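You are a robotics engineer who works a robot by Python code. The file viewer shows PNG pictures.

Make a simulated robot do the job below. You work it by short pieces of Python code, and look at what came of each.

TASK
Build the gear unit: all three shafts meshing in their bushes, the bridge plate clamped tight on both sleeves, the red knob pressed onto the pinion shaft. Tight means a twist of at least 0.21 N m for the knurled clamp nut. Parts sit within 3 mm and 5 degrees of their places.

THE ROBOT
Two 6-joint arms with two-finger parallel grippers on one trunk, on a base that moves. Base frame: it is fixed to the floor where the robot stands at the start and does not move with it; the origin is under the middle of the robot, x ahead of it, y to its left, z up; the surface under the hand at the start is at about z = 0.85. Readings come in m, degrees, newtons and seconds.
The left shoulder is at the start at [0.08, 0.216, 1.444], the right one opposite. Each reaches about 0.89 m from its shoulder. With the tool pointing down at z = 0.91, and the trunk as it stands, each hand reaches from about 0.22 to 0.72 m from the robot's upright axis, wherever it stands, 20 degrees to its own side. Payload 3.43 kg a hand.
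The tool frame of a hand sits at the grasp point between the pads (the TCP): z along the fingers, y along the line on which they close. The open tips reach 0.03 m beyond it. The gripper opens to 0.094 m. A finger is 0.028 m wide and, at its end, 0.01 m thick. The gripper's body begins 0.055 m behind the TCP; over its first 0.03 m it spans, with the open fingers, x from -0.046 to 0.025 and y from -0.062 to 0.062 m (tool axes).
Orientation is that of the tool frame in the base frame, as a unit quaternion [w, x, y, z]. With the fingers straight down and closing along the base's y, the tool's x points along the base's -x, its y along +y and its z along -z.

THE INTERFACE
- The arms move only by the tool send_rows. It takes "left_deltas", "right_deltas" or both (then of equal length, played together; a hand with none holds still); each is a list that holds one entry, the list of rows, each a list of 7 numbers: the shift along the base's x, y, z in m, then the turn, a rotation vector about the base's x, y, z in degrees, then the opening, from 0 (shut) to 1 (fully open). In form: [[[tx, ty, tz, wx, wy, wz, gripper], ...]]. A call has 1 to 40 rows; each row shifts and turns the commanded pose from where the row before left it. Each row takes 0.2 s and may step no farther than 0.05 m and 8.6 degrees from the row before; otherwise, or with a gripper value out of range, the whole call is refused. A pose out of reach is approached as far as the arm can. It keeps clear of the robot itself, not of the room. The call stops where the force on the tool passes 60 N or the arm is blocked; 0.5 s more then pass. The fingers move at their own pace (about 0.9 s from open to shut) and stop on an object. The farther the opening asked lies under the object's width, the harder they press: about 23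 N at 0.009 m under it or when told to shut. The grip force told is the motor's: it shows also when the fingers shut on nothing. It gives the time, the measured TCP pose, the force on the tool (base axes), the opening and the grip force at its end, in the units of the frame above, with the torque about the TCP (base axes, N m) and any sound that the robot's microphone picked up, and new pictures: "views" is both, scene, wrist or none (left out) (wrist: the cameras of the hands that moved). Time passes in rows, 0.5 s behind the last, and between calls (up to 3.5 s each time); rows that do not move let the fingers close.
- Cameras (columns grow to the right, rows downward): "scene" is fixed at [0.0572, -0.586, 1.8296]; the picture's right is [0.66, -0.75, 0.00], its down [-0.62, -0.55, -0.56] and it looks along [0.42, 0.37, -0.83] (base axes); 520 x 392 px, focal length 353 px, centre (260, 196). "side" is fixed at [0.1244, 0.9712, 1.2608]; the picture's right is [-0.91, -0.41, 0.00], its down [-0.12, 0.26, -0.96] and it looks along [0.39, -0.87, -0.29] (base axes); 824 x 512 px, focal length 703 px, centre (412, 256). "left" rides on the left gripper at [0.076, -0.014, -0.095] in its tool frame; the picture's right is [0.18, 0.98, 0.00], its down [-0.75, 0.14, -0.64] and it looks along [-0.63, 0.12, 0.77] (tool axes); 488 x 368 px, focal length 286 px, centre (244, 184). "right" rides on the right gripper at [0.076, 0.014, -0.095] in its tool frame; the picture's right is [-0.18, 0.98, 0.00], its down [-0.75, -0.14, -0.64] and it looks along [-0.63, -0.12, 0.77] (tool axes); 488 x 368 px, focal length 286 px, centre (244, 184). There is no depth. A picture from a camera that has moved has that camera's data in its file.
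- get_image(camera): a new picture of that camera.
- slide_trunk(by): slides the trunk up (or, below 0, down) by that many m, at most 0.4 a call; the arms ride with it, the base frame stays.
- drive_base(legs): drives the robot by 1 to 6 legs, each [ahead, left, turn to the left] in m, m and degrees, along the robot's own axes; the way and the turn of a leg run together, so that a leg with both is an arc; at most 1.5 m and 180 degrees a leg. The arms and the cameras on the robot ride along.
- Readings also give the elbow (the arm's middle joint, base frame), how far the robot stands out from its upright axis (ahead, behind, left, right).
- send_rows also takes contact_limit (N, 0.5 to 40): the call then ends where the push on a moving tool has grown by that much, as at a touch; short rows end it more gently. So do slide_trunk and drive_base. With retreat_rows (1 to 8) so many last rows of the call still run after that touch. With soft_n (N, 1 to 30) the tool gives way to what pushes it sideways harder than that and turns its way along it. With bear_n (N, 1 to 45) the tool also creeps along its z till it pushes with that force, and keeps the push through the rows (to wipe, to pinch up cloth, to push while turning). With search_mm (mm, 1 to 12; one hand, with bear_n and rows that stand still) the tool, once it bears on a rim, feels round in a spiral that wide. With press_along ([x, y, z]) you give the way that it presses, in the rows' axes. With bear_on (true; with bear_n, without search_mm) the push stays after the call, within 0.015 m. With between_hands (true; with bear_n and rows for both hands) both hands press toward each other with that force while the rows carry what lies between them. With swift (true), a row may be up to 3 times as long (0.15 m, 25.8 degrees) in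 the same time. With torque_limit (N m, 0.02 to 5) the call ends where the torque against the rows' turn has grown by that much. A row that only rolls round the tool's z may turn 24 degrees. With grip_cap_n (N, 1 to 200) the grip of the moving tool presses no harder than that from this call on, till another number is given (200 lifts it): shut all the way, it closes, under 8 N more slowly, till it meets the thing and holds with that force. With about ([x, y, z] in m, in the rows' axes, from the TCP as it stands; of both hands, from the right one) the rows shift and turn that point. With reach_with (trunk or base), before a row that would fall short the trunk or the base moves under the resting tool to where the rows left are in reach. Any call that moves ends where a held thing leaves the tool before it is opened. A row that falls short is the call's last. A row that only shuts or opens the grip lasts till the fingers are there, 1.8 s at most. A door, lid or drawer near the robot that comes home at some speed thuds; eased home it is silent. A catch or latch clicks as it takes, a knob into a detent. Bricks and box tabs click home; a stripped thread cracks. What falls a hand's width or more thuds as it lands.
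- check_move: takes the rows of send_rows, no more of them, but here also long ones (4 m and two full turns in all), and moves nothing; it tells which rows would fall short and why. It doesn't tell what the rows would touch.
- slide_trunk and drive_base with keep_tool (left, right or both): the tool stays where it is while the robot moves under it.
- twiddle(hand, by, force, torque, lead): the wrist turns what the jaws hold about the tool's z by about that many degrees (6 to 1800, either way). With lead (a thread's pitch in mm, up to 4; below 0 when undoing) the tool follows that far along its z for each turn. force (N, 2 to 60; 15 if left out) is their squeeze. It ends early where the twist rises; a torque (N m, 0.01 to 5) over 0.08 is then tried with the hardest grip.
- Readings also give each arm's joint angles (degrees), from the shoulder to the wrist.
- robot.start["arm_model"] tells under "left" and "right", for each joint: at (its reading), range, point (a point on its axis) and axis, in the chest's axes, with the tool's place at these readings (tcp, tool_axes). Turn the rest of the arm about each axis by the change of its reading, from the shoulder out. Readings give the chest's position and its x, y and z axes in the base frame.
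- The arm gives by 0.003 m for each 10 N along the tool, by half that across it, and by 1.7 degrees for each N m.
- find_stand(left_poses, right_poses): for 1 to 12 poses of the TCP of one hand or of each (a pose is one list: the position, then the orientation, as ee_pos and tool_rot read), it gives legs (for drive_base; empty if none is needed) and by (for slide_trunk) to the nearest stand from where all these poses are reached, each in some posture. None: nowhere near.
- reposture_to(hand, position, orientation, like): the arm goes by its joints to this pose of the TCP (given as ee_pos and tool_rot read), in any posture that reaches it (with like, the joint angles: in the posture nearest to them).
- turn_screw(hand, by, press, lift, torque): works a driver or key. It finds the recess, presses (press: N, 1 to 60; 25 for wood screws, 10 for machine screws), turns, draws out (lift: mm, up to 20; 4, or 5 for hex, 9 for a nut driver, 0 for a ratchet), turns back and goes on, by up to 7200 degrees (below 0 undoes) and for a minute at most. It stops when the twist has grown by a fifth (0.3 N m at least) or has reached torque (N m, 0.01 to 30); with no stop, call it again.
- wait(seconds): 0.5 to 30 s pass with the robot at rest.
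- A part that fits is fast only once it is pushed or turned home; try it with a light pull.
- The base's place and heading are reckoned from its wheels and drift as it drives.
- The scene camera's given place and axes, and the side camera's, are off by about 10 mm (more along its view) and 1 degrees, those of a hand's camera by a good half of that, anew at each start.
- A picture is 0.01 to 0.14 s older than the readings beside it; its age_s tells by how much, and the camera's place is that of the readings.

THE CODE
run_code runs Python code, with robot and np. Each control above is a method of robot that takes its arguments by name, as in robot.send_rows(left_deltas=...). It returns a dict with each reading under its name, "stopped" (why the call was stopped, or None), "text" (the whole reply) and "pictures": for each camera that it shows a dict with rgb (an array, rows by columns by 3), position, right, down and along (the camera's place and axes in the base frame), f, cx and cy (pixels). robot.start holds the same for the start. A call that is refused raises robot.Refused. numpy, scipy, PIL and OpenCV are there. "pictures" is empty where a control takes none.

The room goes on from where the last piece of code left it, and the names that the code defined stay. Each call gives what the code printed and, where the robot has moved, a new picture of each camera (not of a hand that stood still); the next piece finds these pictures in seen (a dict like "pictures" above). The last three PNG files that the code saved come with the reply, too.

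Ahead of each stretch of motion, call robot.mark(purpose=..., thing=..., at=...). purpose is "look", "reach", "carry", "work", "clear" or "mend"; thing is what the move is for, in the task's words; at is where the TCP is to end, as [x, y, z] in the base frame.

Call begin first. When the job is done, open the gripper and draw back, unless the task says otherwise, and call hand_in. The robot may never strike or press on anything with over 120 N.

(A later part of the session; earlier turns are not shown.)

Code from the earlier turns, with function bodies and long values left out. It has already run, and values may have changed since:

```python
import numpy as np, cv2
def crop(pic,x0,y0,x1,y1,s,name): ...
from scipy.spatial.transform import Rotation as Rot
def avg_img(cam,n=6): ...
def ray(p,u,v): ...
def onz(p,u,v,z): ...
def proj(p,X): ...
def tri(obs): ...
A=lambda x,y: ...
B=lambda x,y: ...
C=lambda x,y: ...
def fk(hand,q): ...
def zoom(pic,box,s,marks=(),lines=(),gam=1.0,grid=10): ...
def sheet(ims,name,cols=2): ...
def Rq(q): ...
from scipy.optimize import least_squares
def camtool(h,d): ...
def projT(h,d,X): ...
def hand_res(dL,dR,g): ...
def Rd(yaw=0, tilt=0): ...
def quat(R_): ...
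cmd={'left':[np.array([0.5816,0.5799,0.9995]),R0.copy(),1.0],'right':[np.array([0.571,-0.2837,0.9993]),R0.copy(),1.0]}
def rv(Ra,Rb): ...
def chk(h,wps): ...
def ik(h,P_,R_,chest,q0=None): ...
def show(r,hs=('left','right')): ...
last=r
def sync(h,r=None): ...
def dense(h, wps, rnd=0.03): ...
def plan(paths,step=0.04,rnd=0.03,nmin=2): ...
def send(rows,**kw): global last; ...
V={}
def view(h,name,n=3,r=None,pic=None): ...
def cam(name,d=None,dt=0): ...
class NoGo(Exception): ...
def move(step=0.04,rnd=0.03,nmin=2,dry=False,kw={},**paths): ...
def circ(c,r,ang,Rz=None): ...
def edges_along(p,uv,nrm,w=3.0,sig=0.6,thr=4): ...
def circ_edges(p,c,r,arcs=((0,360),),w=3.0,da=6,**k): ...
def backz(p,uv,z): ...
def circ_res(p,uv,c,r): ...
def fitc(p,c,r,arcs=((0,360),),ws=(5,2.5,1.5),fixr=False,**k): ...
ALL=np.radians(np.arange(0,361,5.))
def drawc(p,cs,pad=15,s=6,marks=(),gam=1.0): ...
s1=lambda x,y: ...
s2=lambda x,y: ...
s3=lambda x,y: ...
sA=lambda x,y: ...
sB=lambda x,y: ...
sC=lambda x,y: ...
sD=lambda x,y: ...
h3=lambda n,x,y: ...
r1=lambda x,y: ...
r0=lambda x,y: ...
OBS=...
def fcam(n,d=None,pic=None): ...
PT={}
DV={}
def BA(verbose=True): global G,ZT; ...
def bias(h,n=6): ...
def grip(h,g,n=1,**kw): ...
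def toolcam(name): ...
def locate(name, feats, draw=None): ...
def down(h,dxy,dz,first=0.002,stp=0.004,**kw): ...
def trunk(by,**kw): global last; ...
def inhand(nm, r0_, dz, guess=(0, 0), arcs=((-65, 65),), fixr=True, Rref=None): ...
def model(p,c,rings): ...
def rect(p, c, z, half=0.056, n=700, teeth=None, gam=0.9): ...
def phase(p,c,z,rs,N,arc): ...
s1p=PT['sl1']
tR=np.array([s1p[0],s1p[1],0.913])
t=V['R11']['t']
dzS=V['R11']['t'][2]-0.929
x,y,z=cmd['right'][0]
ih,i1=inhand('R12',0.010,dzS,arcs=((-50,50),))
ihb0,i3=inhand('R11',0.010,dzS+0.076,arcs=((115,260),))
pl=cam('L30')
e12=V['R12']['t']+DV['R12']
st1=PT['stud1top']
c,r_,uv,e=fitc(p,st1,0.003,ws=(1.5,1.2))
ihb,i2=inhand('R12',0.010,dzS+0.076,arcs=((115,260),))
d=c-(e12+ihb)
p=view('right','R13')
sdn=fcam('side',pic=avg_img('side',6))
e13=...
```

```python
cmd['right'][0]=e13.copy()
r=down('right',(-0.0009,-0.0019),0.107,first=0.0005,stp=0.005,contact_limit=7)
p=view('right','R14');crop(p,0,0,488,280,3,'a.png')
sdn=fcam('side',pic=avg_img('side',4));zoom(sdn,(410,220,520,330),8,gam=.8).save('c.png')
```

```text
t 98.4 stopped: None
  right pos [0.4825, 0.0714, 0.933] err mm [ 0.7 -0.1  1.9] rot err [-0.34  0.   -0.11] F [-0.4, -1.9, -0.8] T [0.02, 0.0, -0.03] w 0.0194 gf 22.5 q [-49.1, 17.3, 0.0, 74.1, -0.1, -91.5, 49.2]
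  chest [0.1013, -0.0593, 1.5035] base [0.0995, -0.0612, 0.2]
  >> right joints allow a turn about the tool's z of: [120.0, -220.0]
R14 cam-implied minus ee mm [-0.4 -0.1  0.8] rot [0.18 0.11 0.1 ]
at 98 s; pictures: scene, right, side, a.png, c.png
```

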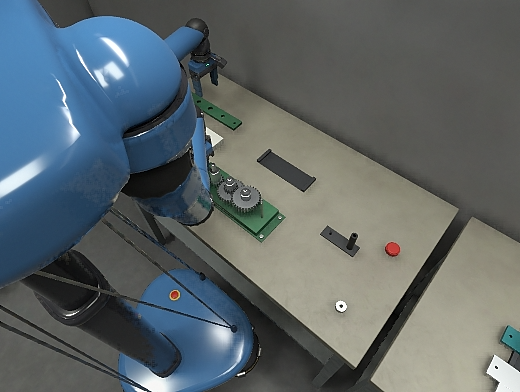

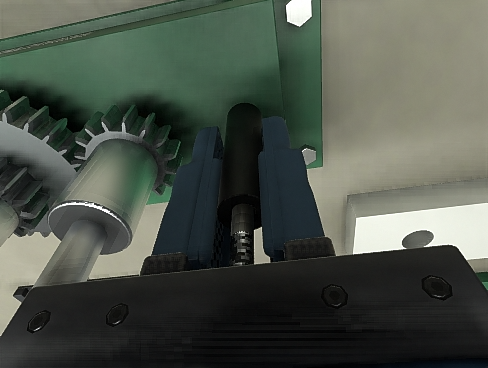

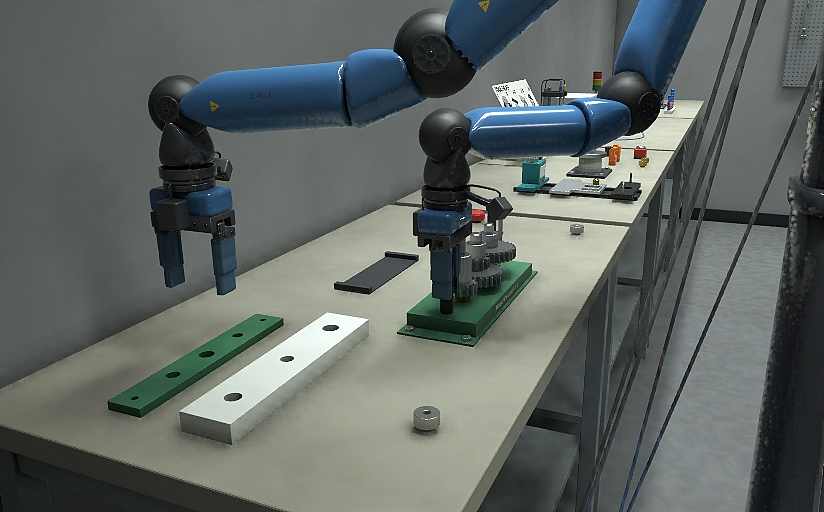

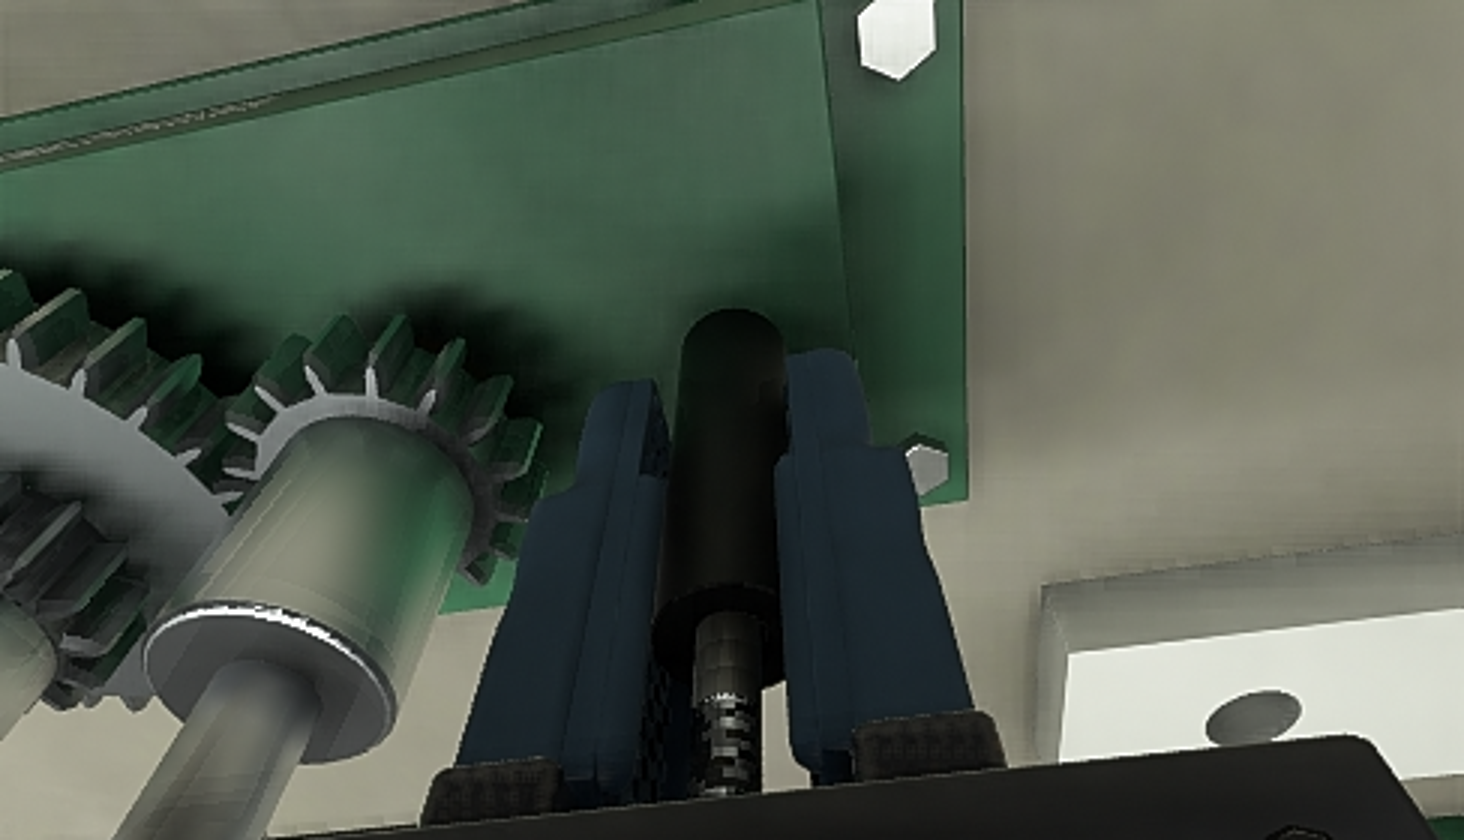

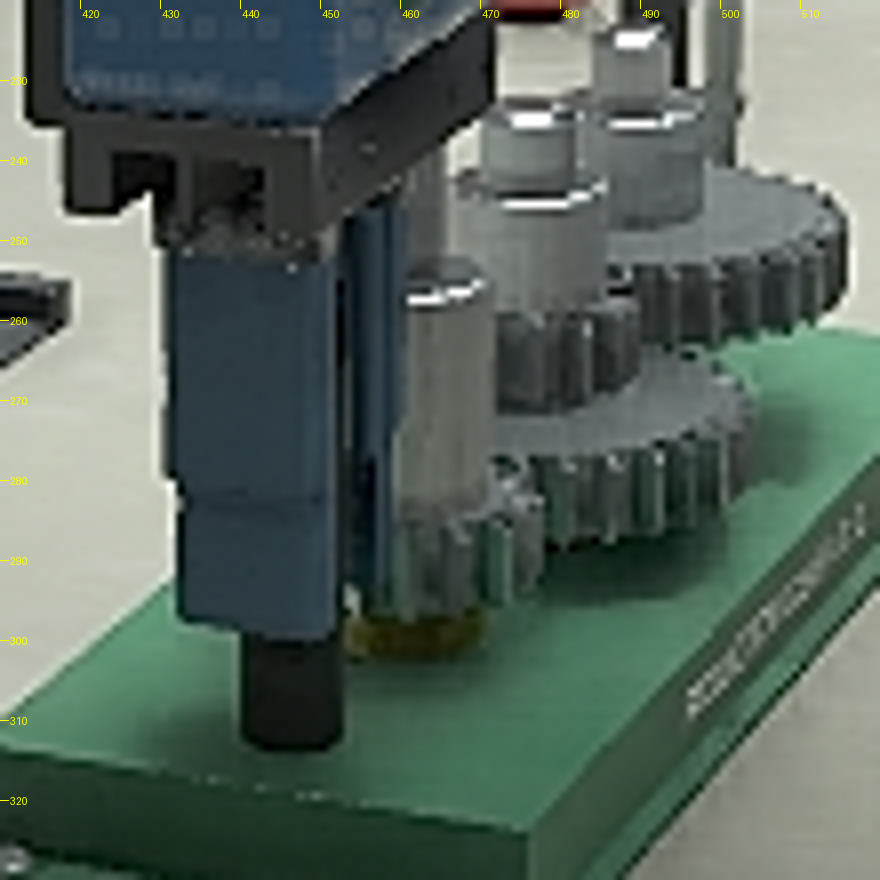

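```python
cmd['right'][0]=V['R14']['t'].copy();x,y,z=cmd['right'][0]
robot.mark(purpose='clear',thing='first sleeve',at=[0.54,float(y),1.0])
grip('right',0.33)
s2p=PT['sl2'];tR=np.array([s2p[0],s2p[1]-0.004,0.909])
robot.mark(purpose='reach',thing='second sleeve',at=list(map(float,tR)))
move(right=[((x+0.004,y,0.985),),((0.57,0.04,1.015),Rd(5)),((0.59,-0.36,1.01),Rd(80),0.4),(tR+[0,0,0.065],Rd(90),0.4)],rnd=0.04)
p=view('right','R15');crop(p,0,0,488,280,3,'a.png')
c,r_,uv,e=fitc(p,[s2p[0],s2p[1],0.929],0.010,arcs=((-10,190),),ws=(6,3,1.5));print(c,r_,e,(c-V['R15']['t'])*1e3)
sdn=fcam('side',pic=avg_img('side',6));zoom(sdn,(420,210,530,330),8,gam=.8,lines=[proj(sdn,circ([*st1[:2],z_],.01,ALL)) for z_ in(0.8742,0.9495)]).save('c.png')
```

```text
t 99.2 stopped: None
  right pos [0.483, 0.0725, 0.934] err mm [0.7 1.1 0.6] rot err [-0.34  0.   -0.11] F [0.6, 0.8, 0.5] T [0.0, -0.01, -0.05] w 0.0312 gf 0.0 q [-49.2, 17.3, 0.0, 74.2, -0.1, -91.6, 49.2]
  chest [0.1002, -0.0603, 1.5032] base [0.0995, -0.0612, 0.2]
  >> right joints allow a turn about the tool's z of: [120.0, -220.0]
t 104.0 stopped: None
  right pos [0.5814, -0.4603, 0.9723] err mm [-0.9  1.3 -1.7] rot err [ 0.16  0.32 -0.16] F [0.3, -0.2, 0.1] T [-0.01, -0.02, -0.02] w 0.0375 gf 0.1 q [24.7, 14.1, 0.0, 85.6, 0.0, -100.0, -114.7]
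  chest [0.1003, -0.0608, 1.5031] base [0.0996, -0.0613, 0.2]
  >> right joints allow a turn about the tool's z of: [280.0, -50.0]
R15 cam-implied minus ee mm [-0.2 -1.6  0.6] rot [-0.06 -0.1   0.21]
[ 0.5805 -0.4554  0.929 ] 0.010003241862525077 0.15287625610889297 [ -0.7722   5.7101 -43.5931]
at 104 s; pictures: scene, right, side, a.png, c.png
```

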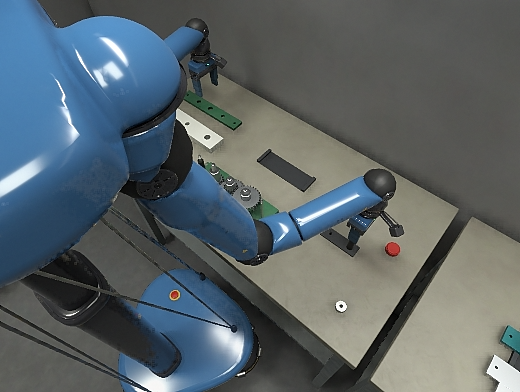

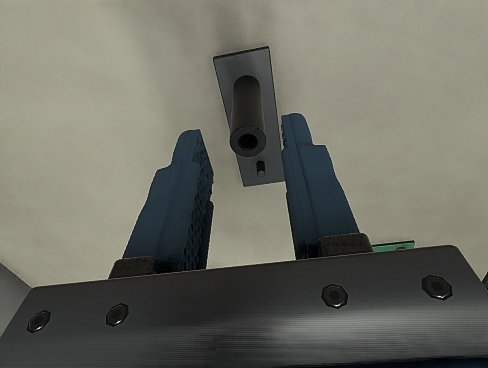

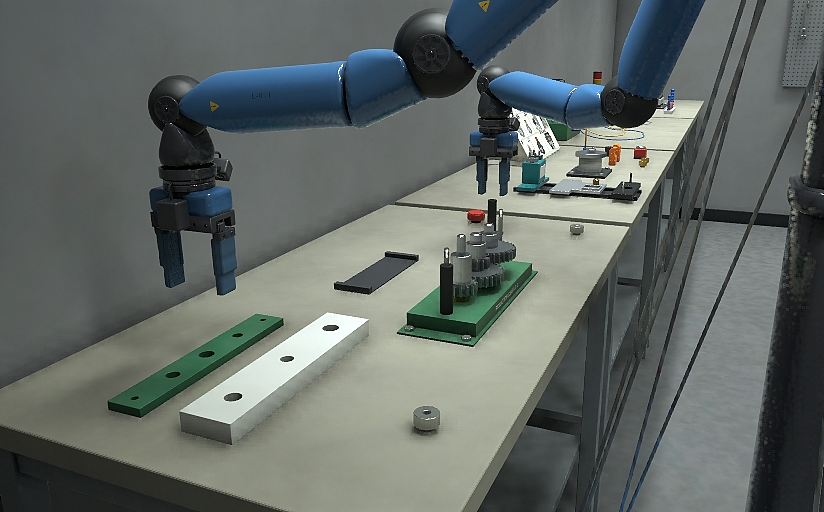

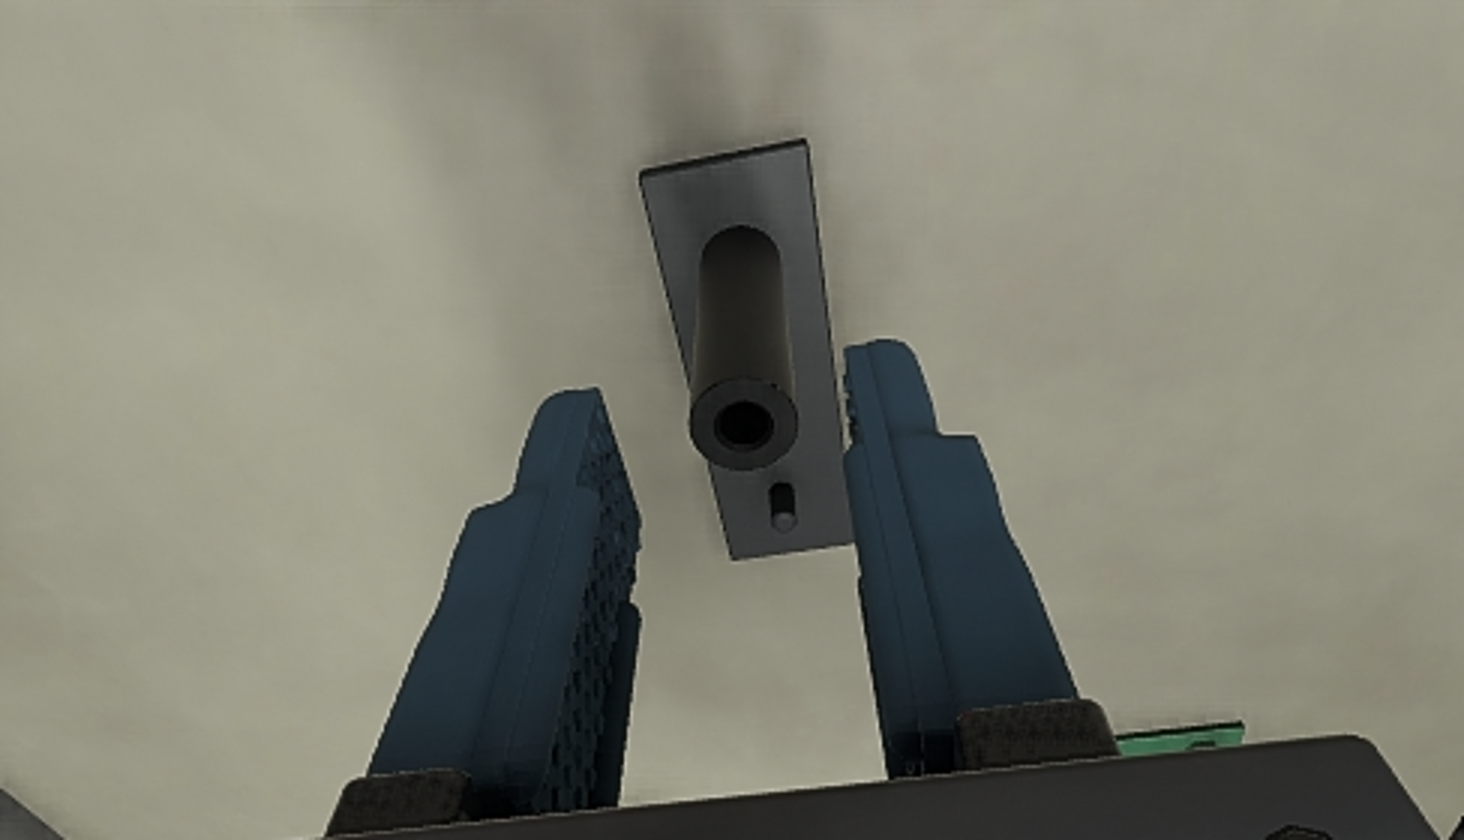

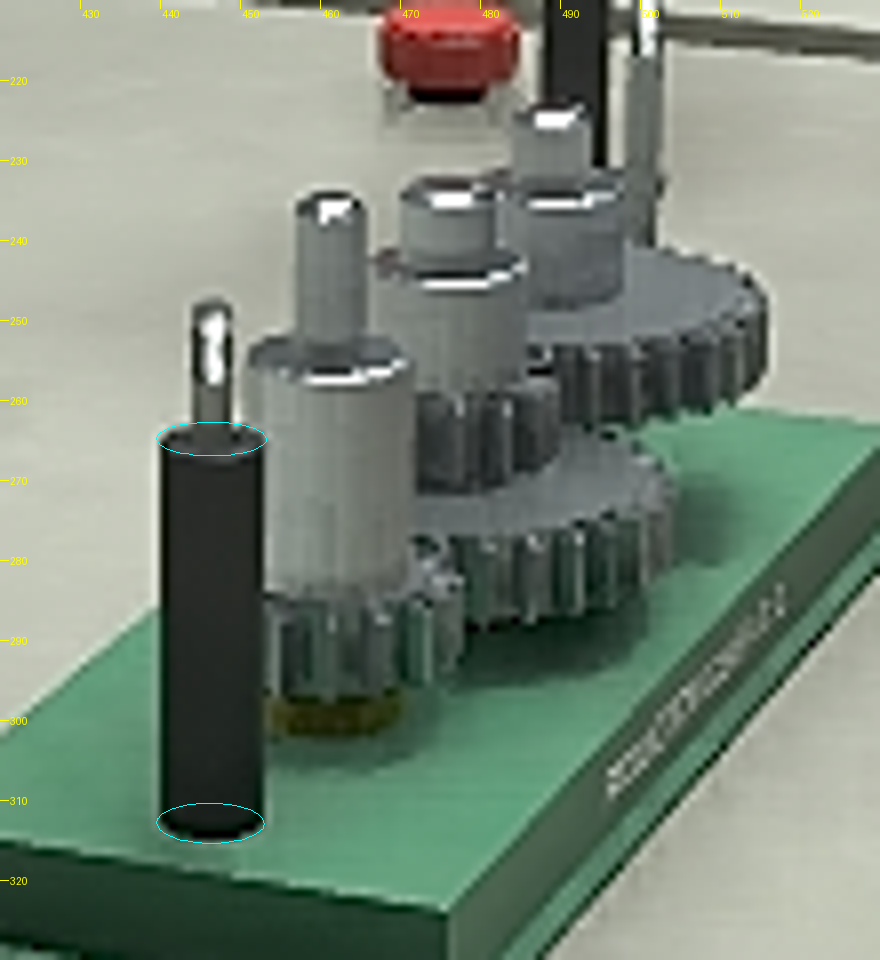

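```python
cmd['right'][0]=V['R15']['t'].copy()
tR=np.array([c[0],c[1]-0.004,0.909])
move(right=[(tR+[0,0,0.045],),(tR,)],step=0.025,rnd=0.015)
p=view('right','R16');t=V['R16']['t'];dzS=t[2]-0.929
ih,i1=inhand('R16',0.010,dzS,guess=(0,0.004),arcs=((10,170),),fixr=False)
assert abs(ih[0])<0.003 and abs(ih[1]-0.004)<0.003
st2=PT['stud2top']
robot.mark(purpose='carry',thing='second sleeve',at=[float(st2[0]),float(st2[1]-0.004),0.929])
grip('right',0.0)
x,y,z=cmd['right'][0]
move(right=[((x,y,z+0.09),),((0.55,-0.22,1.04),),((st2[0]+0.012,st2[1]+0.003,1.039),)],rnd=0.04)
p=view('right','R17');crop(p,0,0,488,280,3,'a.png')
ih,i1=inhand('R17',0.010,dzS,guess=(0,0.004),arcs=((45,135),));ihb,i2=inhand('R17',0.010,dzS+0.075,guess=(0,0.004),arcs=((205,340),));ihb0,i3=inhand('R16',0.010,dzS+0.075,guess=(0,0.004),arcs=((205,340),))
sheet([i1,i2,i3],'b.png',3)
```

```text
t 105.5 stopped: None
  right pos [0.5814, -0.459, 0.9105] err mm [0.9 0.4 1.5] rot err [ 0.16  0.32 -0.16] F [0.0, 0.5, -0.5] T [0.03, -0.02, -0.04] w 0.0375 gf 0.0 q [24.4, 14.4, 0.0, 73.9, 0.0, -88.6, -114.4]
  chest [0.1004, -0.0608, 1.5031] base [0.0996, -0.0613, 0.2]
  >> right joints allow a turn about the tool's z of: [280.0, -50.0]
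R16 cam-implied minus ee mm [ 0.8 -1.3 -1.2] rot [-0.12  0.06  0.14]
R16 in hand mm [-0.62  3.45 19.12] r 9.89 e 0.11 27
t 106.2 stopped: None
  right pos [0.5822, -0.4584, 0.9104] err mm [1.7 1.  1.4] rot err [ 0.    0.32 -0.08] F [-0.1, -0.3, 0.1] T [0.0, -0.01, 0.01] w 0.0196 gf 23.0 q [24.4, 14.5, 0.0, 74.0, 0.0, -88.8, -114.4]
  chest [0.1004, -0.0608, 1.5031] base [0.0996, -0.0613, 0.2]
  >> right joints allow a turn about the tool's z of: [280.0, -50.0]
t 108.9 stopped: None
  right pos [0.526, -0.2091, 1.0406] err mm [ 31.8 -17.9   1.6] rot err [ 0.08 -0.24 -0.16] F [-0.1, 0.8, -1.3] T [0.0, -0.02, -0.01] w 0.0196 gf 22.8 q [-11.1, 1.8, 0.0, 113.8, 0.0, -115.3, -78.8]
  chest [0.1, -0.0609, 1.503] base [0.0995, -0.0613, 0.2]
  >> right hand out of reach, approached as far as the arm can: row 11 (row 11: joint 5 at its end (1 is at the shoulder); short by 0.02 m and 0.0 degrees) | right joints allow a turn about the tool's z of: [250.0, -90.0]
R17 cam-implied minus ee mm [-1.1  0.8 -0. ] rot [-0.01 -0.11  0.1 ]
R17 in hand mm [ 0.18  2.82 19.12] r 10.0 e 0.21 13
R17 in hand mm [  0.49   3.6  -55.88] r 10.0 e 0.16 23
R16 in hand mm [ -0.63   3.71 -55.88] r 10.0 e 0.11 23
at 109 s; pictures: scene, right, side, a.png, b.png
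```

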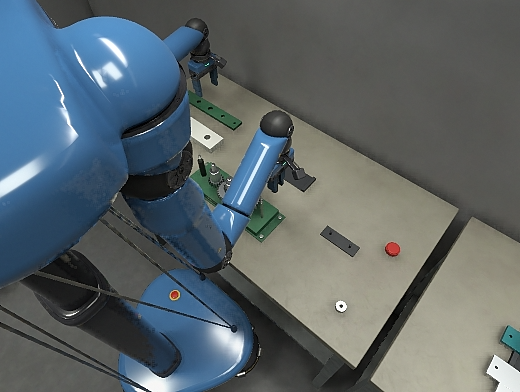

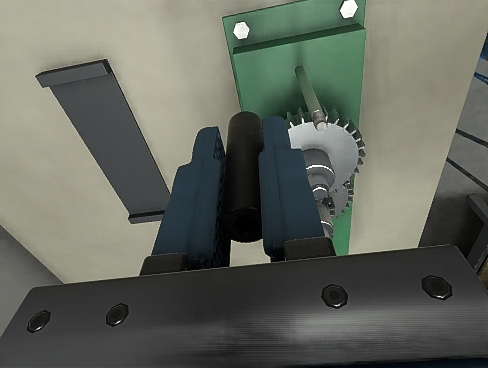

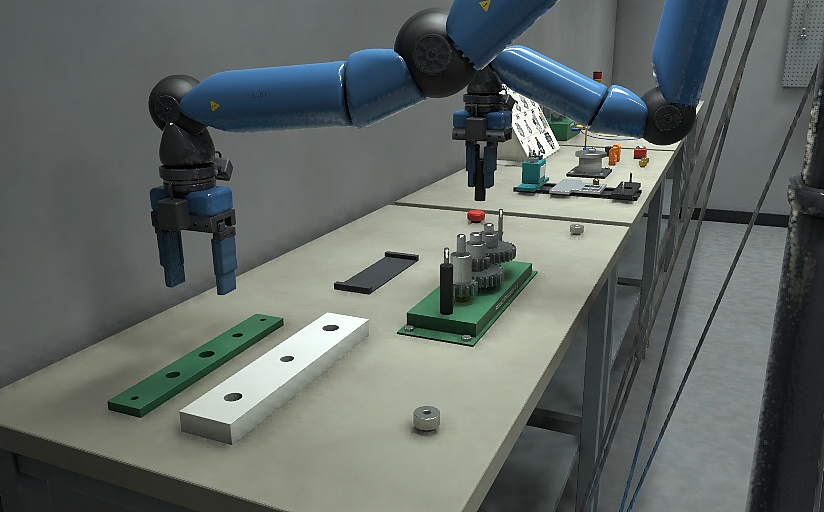

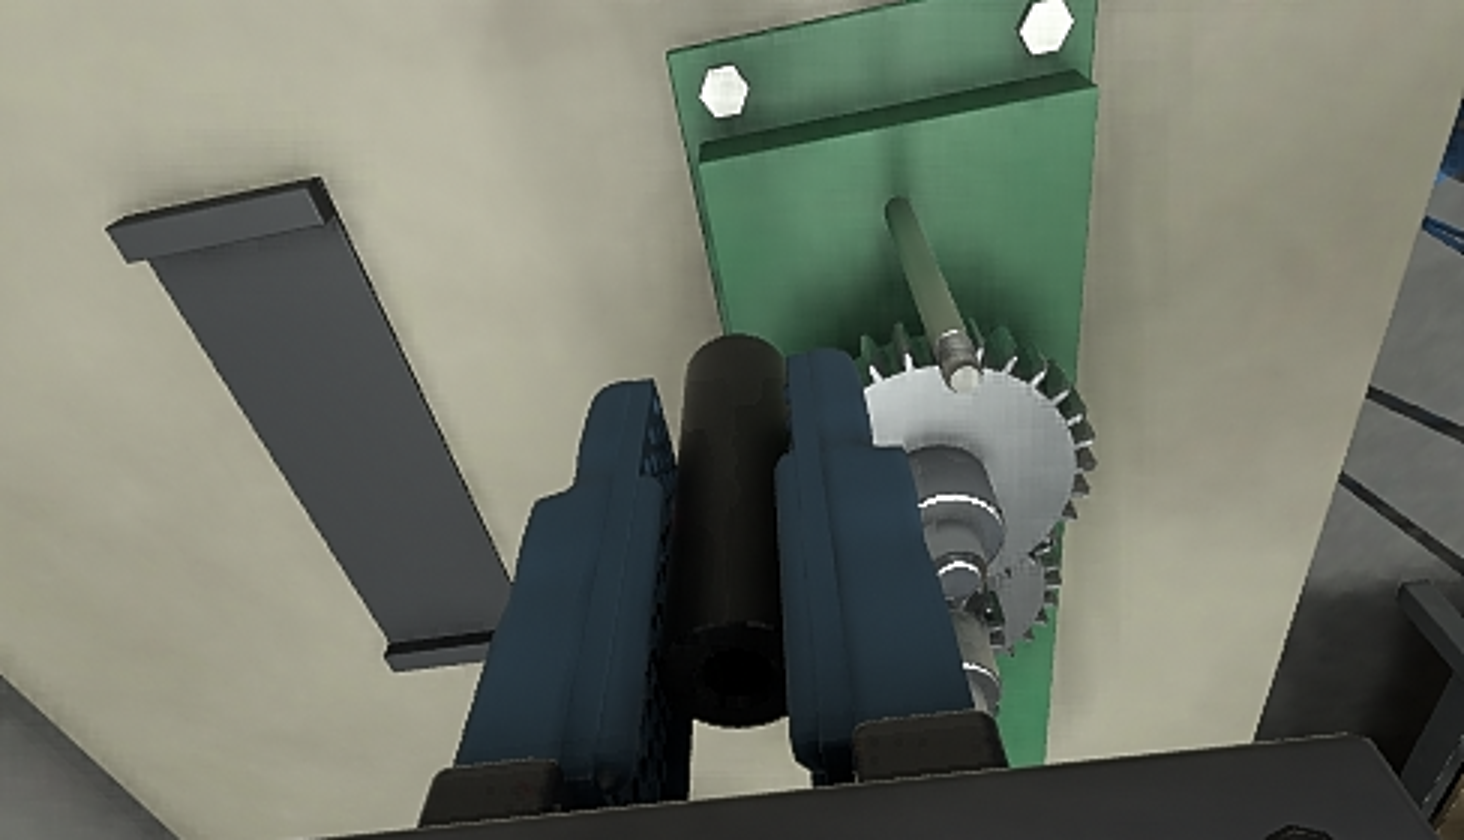

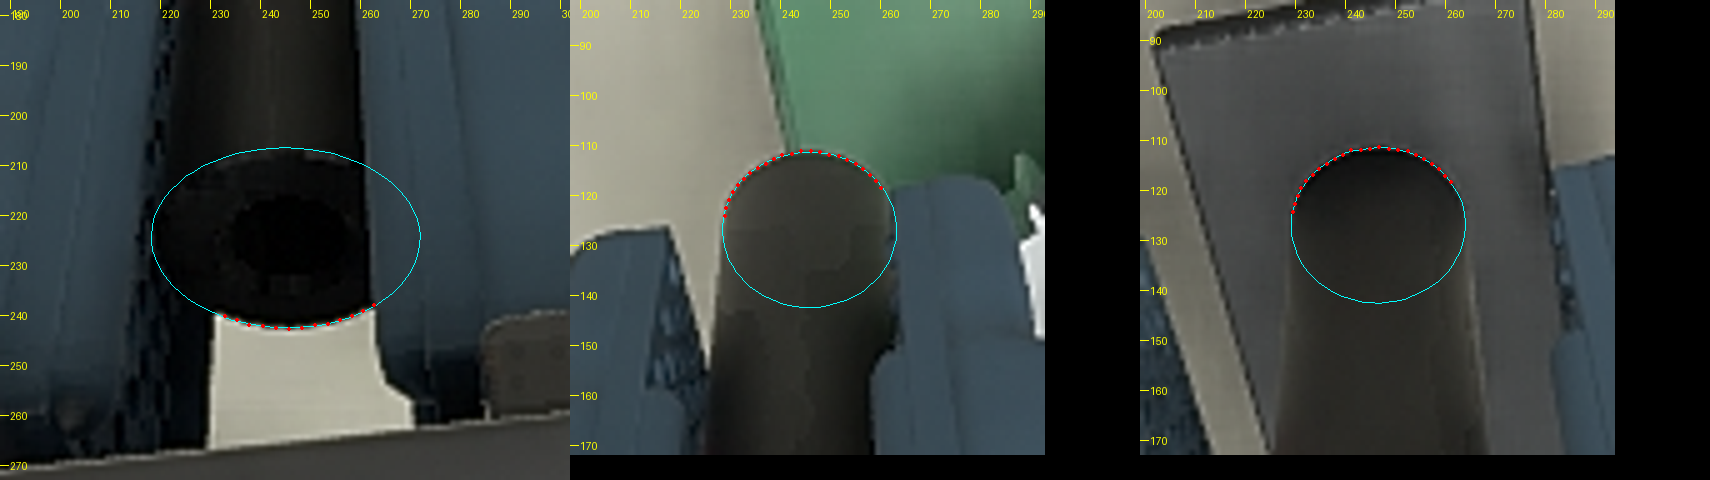

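```python
print(last['text'])
print(robot.check_move(right_deltas=[[[0,0,0,0,0,0,0.0]]])['text'])
print(robot.check_move(right_deltas=[[[0,0,0.01,0,0,0,0.0]]])['text'])
p=cam('R17');c,r_,uv,e=fitc(p,onz(p,965/3,379/3,0.9745),0.003,ws=(1.5,1.2));print(c,r_,e)
OBS['stud2top'].append(('R17',*proj(p,c),0.25));OBS['baseFR'].append(h3('R17',701,163));OBS['trayB'].append(h3('R17',107,229));OBS['trayA'].append(h3('R17',307,188));OBS['T_trayC'].append(h3('R17',320,177));OBS['bfFR'].append(h3('R17',667,53))
BA(False);print(PT['stud2top'],PT['stud1top'],PT['b1'],PT['b2'],PT['b3'])
ch=np.array(last['chest position']);q0=last['right_joint angles']
e17=V['R17']['t']+DV['R17']
def ikx(h,P_,R_,q0):
    idx=[0,1,3,4,5,6]
    def f(x):
        q=np.zeros(7);q[idx]=x;p_,Rr,_=fk(h,q);return np.r_[(p_+ch-P_)*1000,rv(Rr,R_)*3]
    return np.round(least_squares(f,np.array(q0)[idx]).x,1)
print('now',ikx('right',e17,Rd(90),q0))
Ry=lambda a:Rot.from_euler('y',-a,degrees=True).as_matrix()
for a in(0,1,1.5):
    print(a,ikx('right',np.array([0.481,-0.198,1.035]),Ry(a)@Rd(90),q0))
```

```text
time_s: 108.9
left_ee_pos: [0.7387, 0.302, 0.9859]
left_tool_rot: [0.002, 0.714, -0.7, 0.001]
left_wrist_force: [0.2, -0.2, -0.6]
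left_wrist_torque: [-0.04, -0.01, 0.02]
left_width: 0.0727
left_finger_force: 0.0
left_joint angles: [14.9, 40.4, 0.0, 45.4, 0.2, -85.9, 76.2]
left_elbow: [0.4343, 0.221, 1.2498]
right_ee_pos: [0.526, -0.2091, 1.0406]
right_tool_rot: [0.002, -0.706, 0.708, -0.001]
right_wrist_force: [-0.1, 0.8, -1.3]
right_wrist_torque: [0.0, -0.02, -0.01]
right_width: 0.0196
right_finger_force: 22.8
right_joint angles: [-11.1, 1.8, 0.0, 113.8, 0.0, -115.3, -78.8]
right_elbow: [0.2246, -0.2702, 1.1442]
right hand out of reach, approached as far as the arm can: row 11 (row 11: joint 5 at its end (1 is at the shoulder); short by 0.02 m and 0.0 degrees)
right joints allow a turn about the tool's z of: [250.0, -90.0]
trunk travel left (down, up): [-0.835, 0.005]
robot x, y, heading: [0.0995, -0.0613, 0.2]
stands out: [0.689, 0.397, 0.411, 0.361]
chest position: [0.1, -0.0609, 1.503]
chest axes: [[1.0, -0.0007, -0.0002], [0.0007, 1.0, 0.0002], [0.0002, -0.0002, 1.0]]
every row is in reach
right hand would fall short: row 1 (row 1: joint 5 at its end (1 is at the shoulder); short by 0.008 m and 0.0 degrees; no clear posture reaches the last pose from here; it does with the base -0.071 m ahead and 0.071 to the left; it does with the tool turned by [0.0, -15.0, 0.0] degrees about the base axes; with reach_with the robot looks for a place from which the rows are in reach)
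[ 0.4815 -0.1917  0.9745] 0.003040156532053094 0.33970631491568687
cost 97.9095284816635 306 [('bushS2', 'R0', array([0.3, 1.2])), ('rackNL', 'side', array([-0.9,  0.5])), ('T_rackNL', 'L3', array([0. , 1.1])), ('h3', 'side', array([1.1, 0.4])), ('plFL', 'L15', array([-1. ,  0.2])), ('finger', 'L2', array([1.3, 0.1])), ('finger', 'L0', array([ 1. , -0.3]))]
zt 0.8497688337768149 0.0005251612691657995 odo [ 0.0016 -0.0012  0.0002]
left [ 0.7 -2.  -4.4] [-0.7  -0.39 -0.13]
right [0.4 0.4 4.2] [ 0.38 -0.1  -0.22]
side [ 0.3 12.1  5.2] [ 0.54 -0.37 -0.04]
scene [0.9 5.5 4.6] [ 1.08  0.68 -0.34]
{'L0': [0.2, 0.1, -0.0], 'L1': [-0.2, -0.3, -0.0], 'L12': [0.3, -0.2, -0.0], 'L15': [0.6, -0.2, -0.1], 'L2': [0.8, -0.1, 0.3], 'L21': [-0.3, 0.3, 0.4], 'L24': [-0.3, 1.0, 0.1], 'L25': [0.3, 0.1, 0.1], 'L28': [1.5, 0.8, -0.1], 'L29': [0.5, -0.7, 0.3], 'L3': [-0.5, 0.7, 0.1], 'L30': [-1.2, 0.1, -0.2], 'L5': [0.2, -0.0, -0.6], 'L6': [0.2, 1.0, -0.3], 'L7': [-0.0, 0.0, 0.5], 'L8': [-0.5, 0.4, -0.0], 'L9': [0.1, -0.5, 0.0], 'R0': [0.0, -0.3, 0.4], 'R1': [0.6, 0.0, 0.0], 'R10': [0.0, -0.5, -0.2], 'R12': [-0.9, -0.1, 0.0], 'R17': [0.1, -0.7, -0.1], 'R2': [-0.2, -0.0, -0.0], 'R3': [-1.2, 0.0, -0.1], 'R7': [-0.2, -0.7, -0.6]}
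[ 0.4817 -0.1933  0.9754] [0.4817 0.0711 0.9749] [0.4816 0.0078 0.8748] [ 0.4815 -0.0611  0.8744] [ 0.4814 -0.1271  0.8747]
now [ -11.     2.   113.5    0.  -115.5  -79. ]
0 [ -14.6   -4.6  119.6    0.  -115.1  -75.4]
1 [ -14.8   -5.1  120.2   -0.3 -114.1  -75.3]
1.5 [ -14.9   -5.4  120.4   -0.4 -113.6  -75.3]
at 109 s; pictures: scene, side
```

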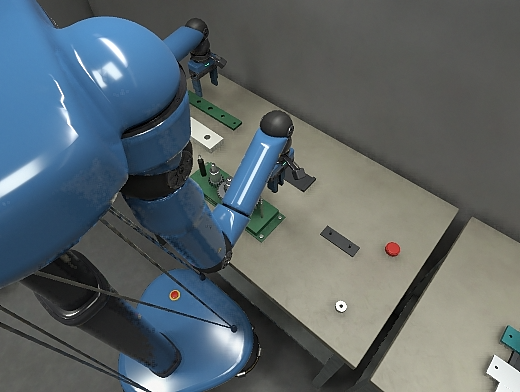

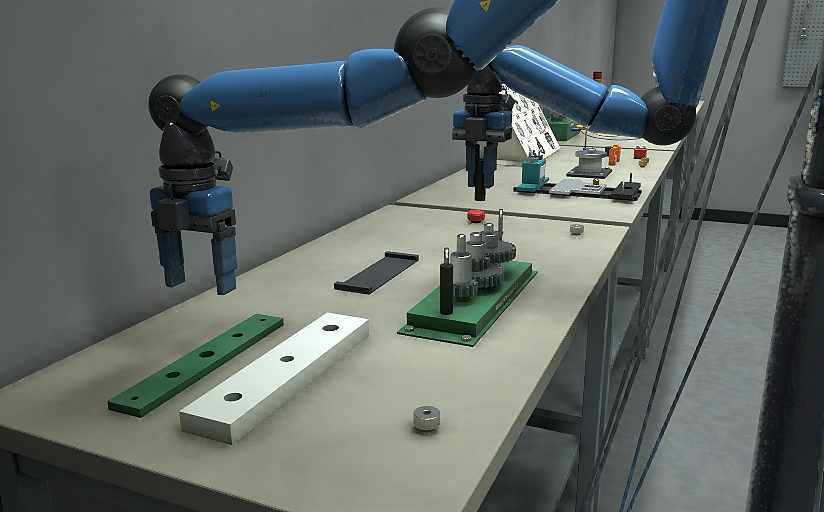

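```python
st2=PT['stud2top'];cmd['right'][0]=e17.copy()
ihb,i2=inhand('R17',0.010,dzS+0.075,guess=(0,0.004),arcs=((205,340),))
bT=V['R17']['R'].T@ihb
RL=Ry(1.5)@Rd(90);tgt=st2+[0,0,0.005]-RL@bT;print(tgt)
move(right=[(e17+[-0.008,0.002,-0.002],RL),(tgt,)],step=0.02)
p=view('right','R18')
sdn=fcam('side',pic=avg_img('side',6));sheet([zoom(sdn,(480,180,525,235),14,gam=.7,lines=[proj(sdn,[st2-[0,0,.02],st2+[0,0,.04]])]),zoom(p,(205,50,285,140),9,gam=.7,lines=[proj(p,circ([*st2[:2],z_],.004,ALL)) for z_ in(0.8745,0.96,0.975)])],'a.png')
print('by readings: sleeve minus stud',(V['R18']['t']+V['R18']['R']@bT-st2)*1e3)
```

```text
R17 in hand mm [  0.55   3.57 -55.88] r 10.0 e 0.16 23
[ 0.48   -0.1968  1.0363]
t 110.2 stopped: None
  right pos [0.4808, -0.1961, 1.0356] err mm [ 0.8  0.7 -0.7] rot err [ 0.25 -0.36 -0.16] F [0.4, 0.5, -0.4] T [0.0, 0.0, -0.01] w 0.0196 gf 22.9 q [-15.0, -5.5, 0.0, 120.6, -0.2, -113.2, -74.9]
  chest [0.1, -0.0606, 1.5029] base [0.0996, -0.0613, 0.2]
  >> right joints allow a turn about the tool's z of: [240.0, -90.0]
R18 cam-implied minus ee mm [ 0.3  0.2 -0.5] rot [0.15 0.02 0.03]
by readings: sleeve minus stud [1.2908 1.2235 4.1472]
at 110 s; pictures: scene, right, side, a.png
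```

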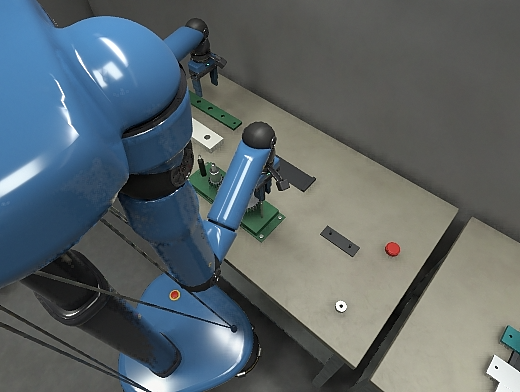

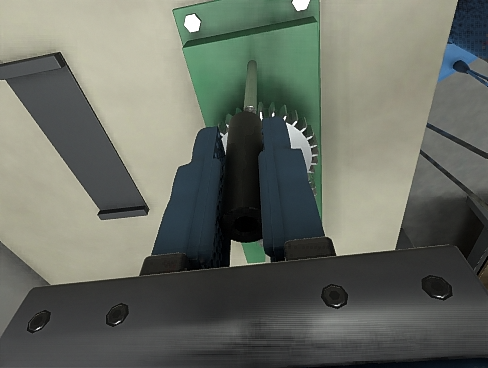

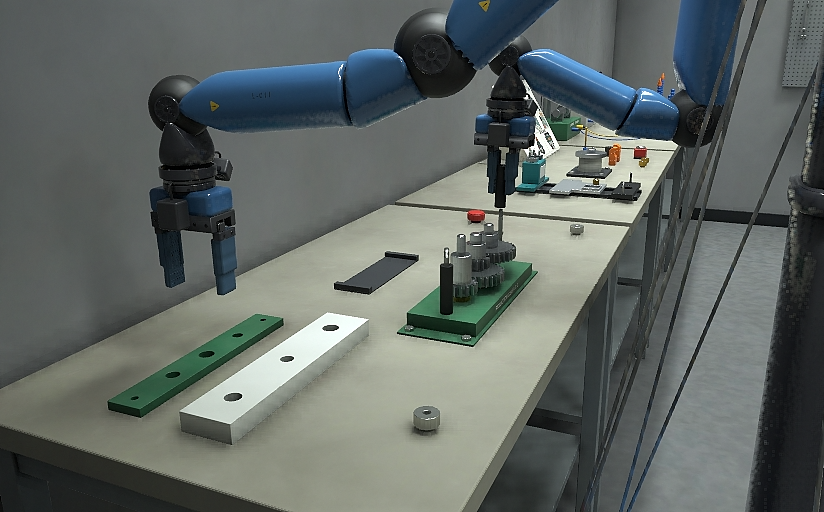

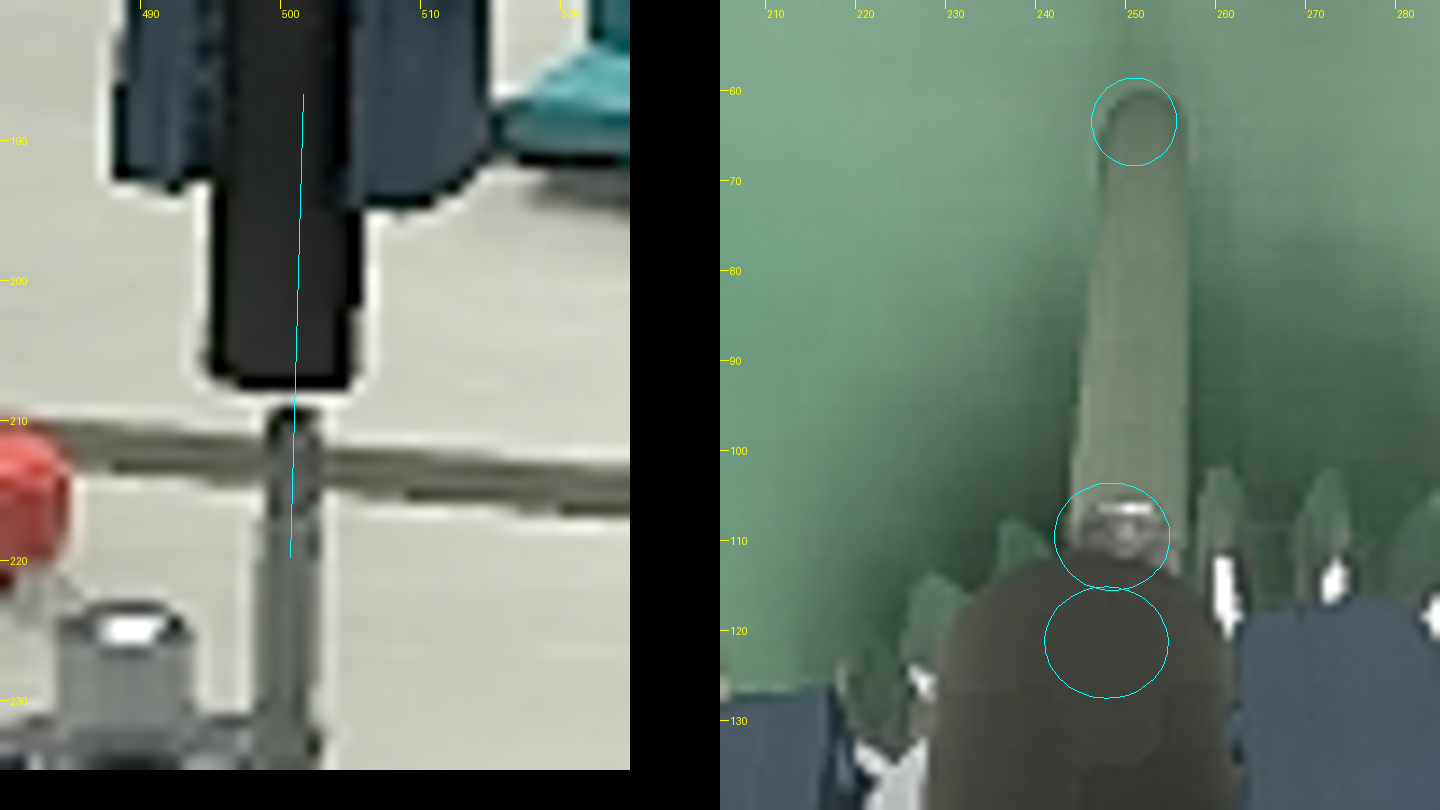

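```python
cmd['right'][0]=V['R18']['t']+[0.0008,-0.0012,0]
rows=[[-0.0019,0,-0.0005,0,0,0,0.0],[0,0,-0.005,0,0,0,0.0],[0,0,-0.005,0,0,0,0.0]]+[[0.0015/4,0,-0.005,0,1.5/4,0,0.0]]*4+[[0,0,-0.0765/15,0,0,0,0.0]]*15
r=send({'right':rows},contact_limit=7)
p=view('right','R19');crop(p,0,0,488,280,3,'a.png')
sdn=fcam('side',pic=avg_img('side',4));zoom(sdn,(450,180,550,290),8,gam=.8).save('c.png')
```

```text
t 115.5 stopped: stopped in row 22 (right hand): the force on the tool changed by as much as was asked; the commanded pose now lies on the row's line, as far along as the tool got
  right pos [0.4814, -0.195, 0.9301] err mm [0.  2.2 1.7] rot err [ 0.08 -0.57 -0.16] F [-0.8, 0.1, 0.8] T [0.0, 0.08, -0.01] w 0.0196 gf 22.8 q [-15.0, -7.4, 0.0, 103.5, 0.0, -95.5, -74.9]
  chest [0.1002, -0.0605, 1.5029] base [0.0996, -0.0613, 0.2]
  >> right joints allow a turn about the tool's z of: [240.0, -90.0] | stopped in row 22 (right hand): the force on the tool changed by as much as was asked; the commanded pose now lies on the row's line, as far along as the tool got
R19 cam-implied minus ee mm [-0.6 -2.3  0.7] rot [0.07 0.08 0.11]
at 115 s; pictures: scene, right, side, a.png, c.png
```

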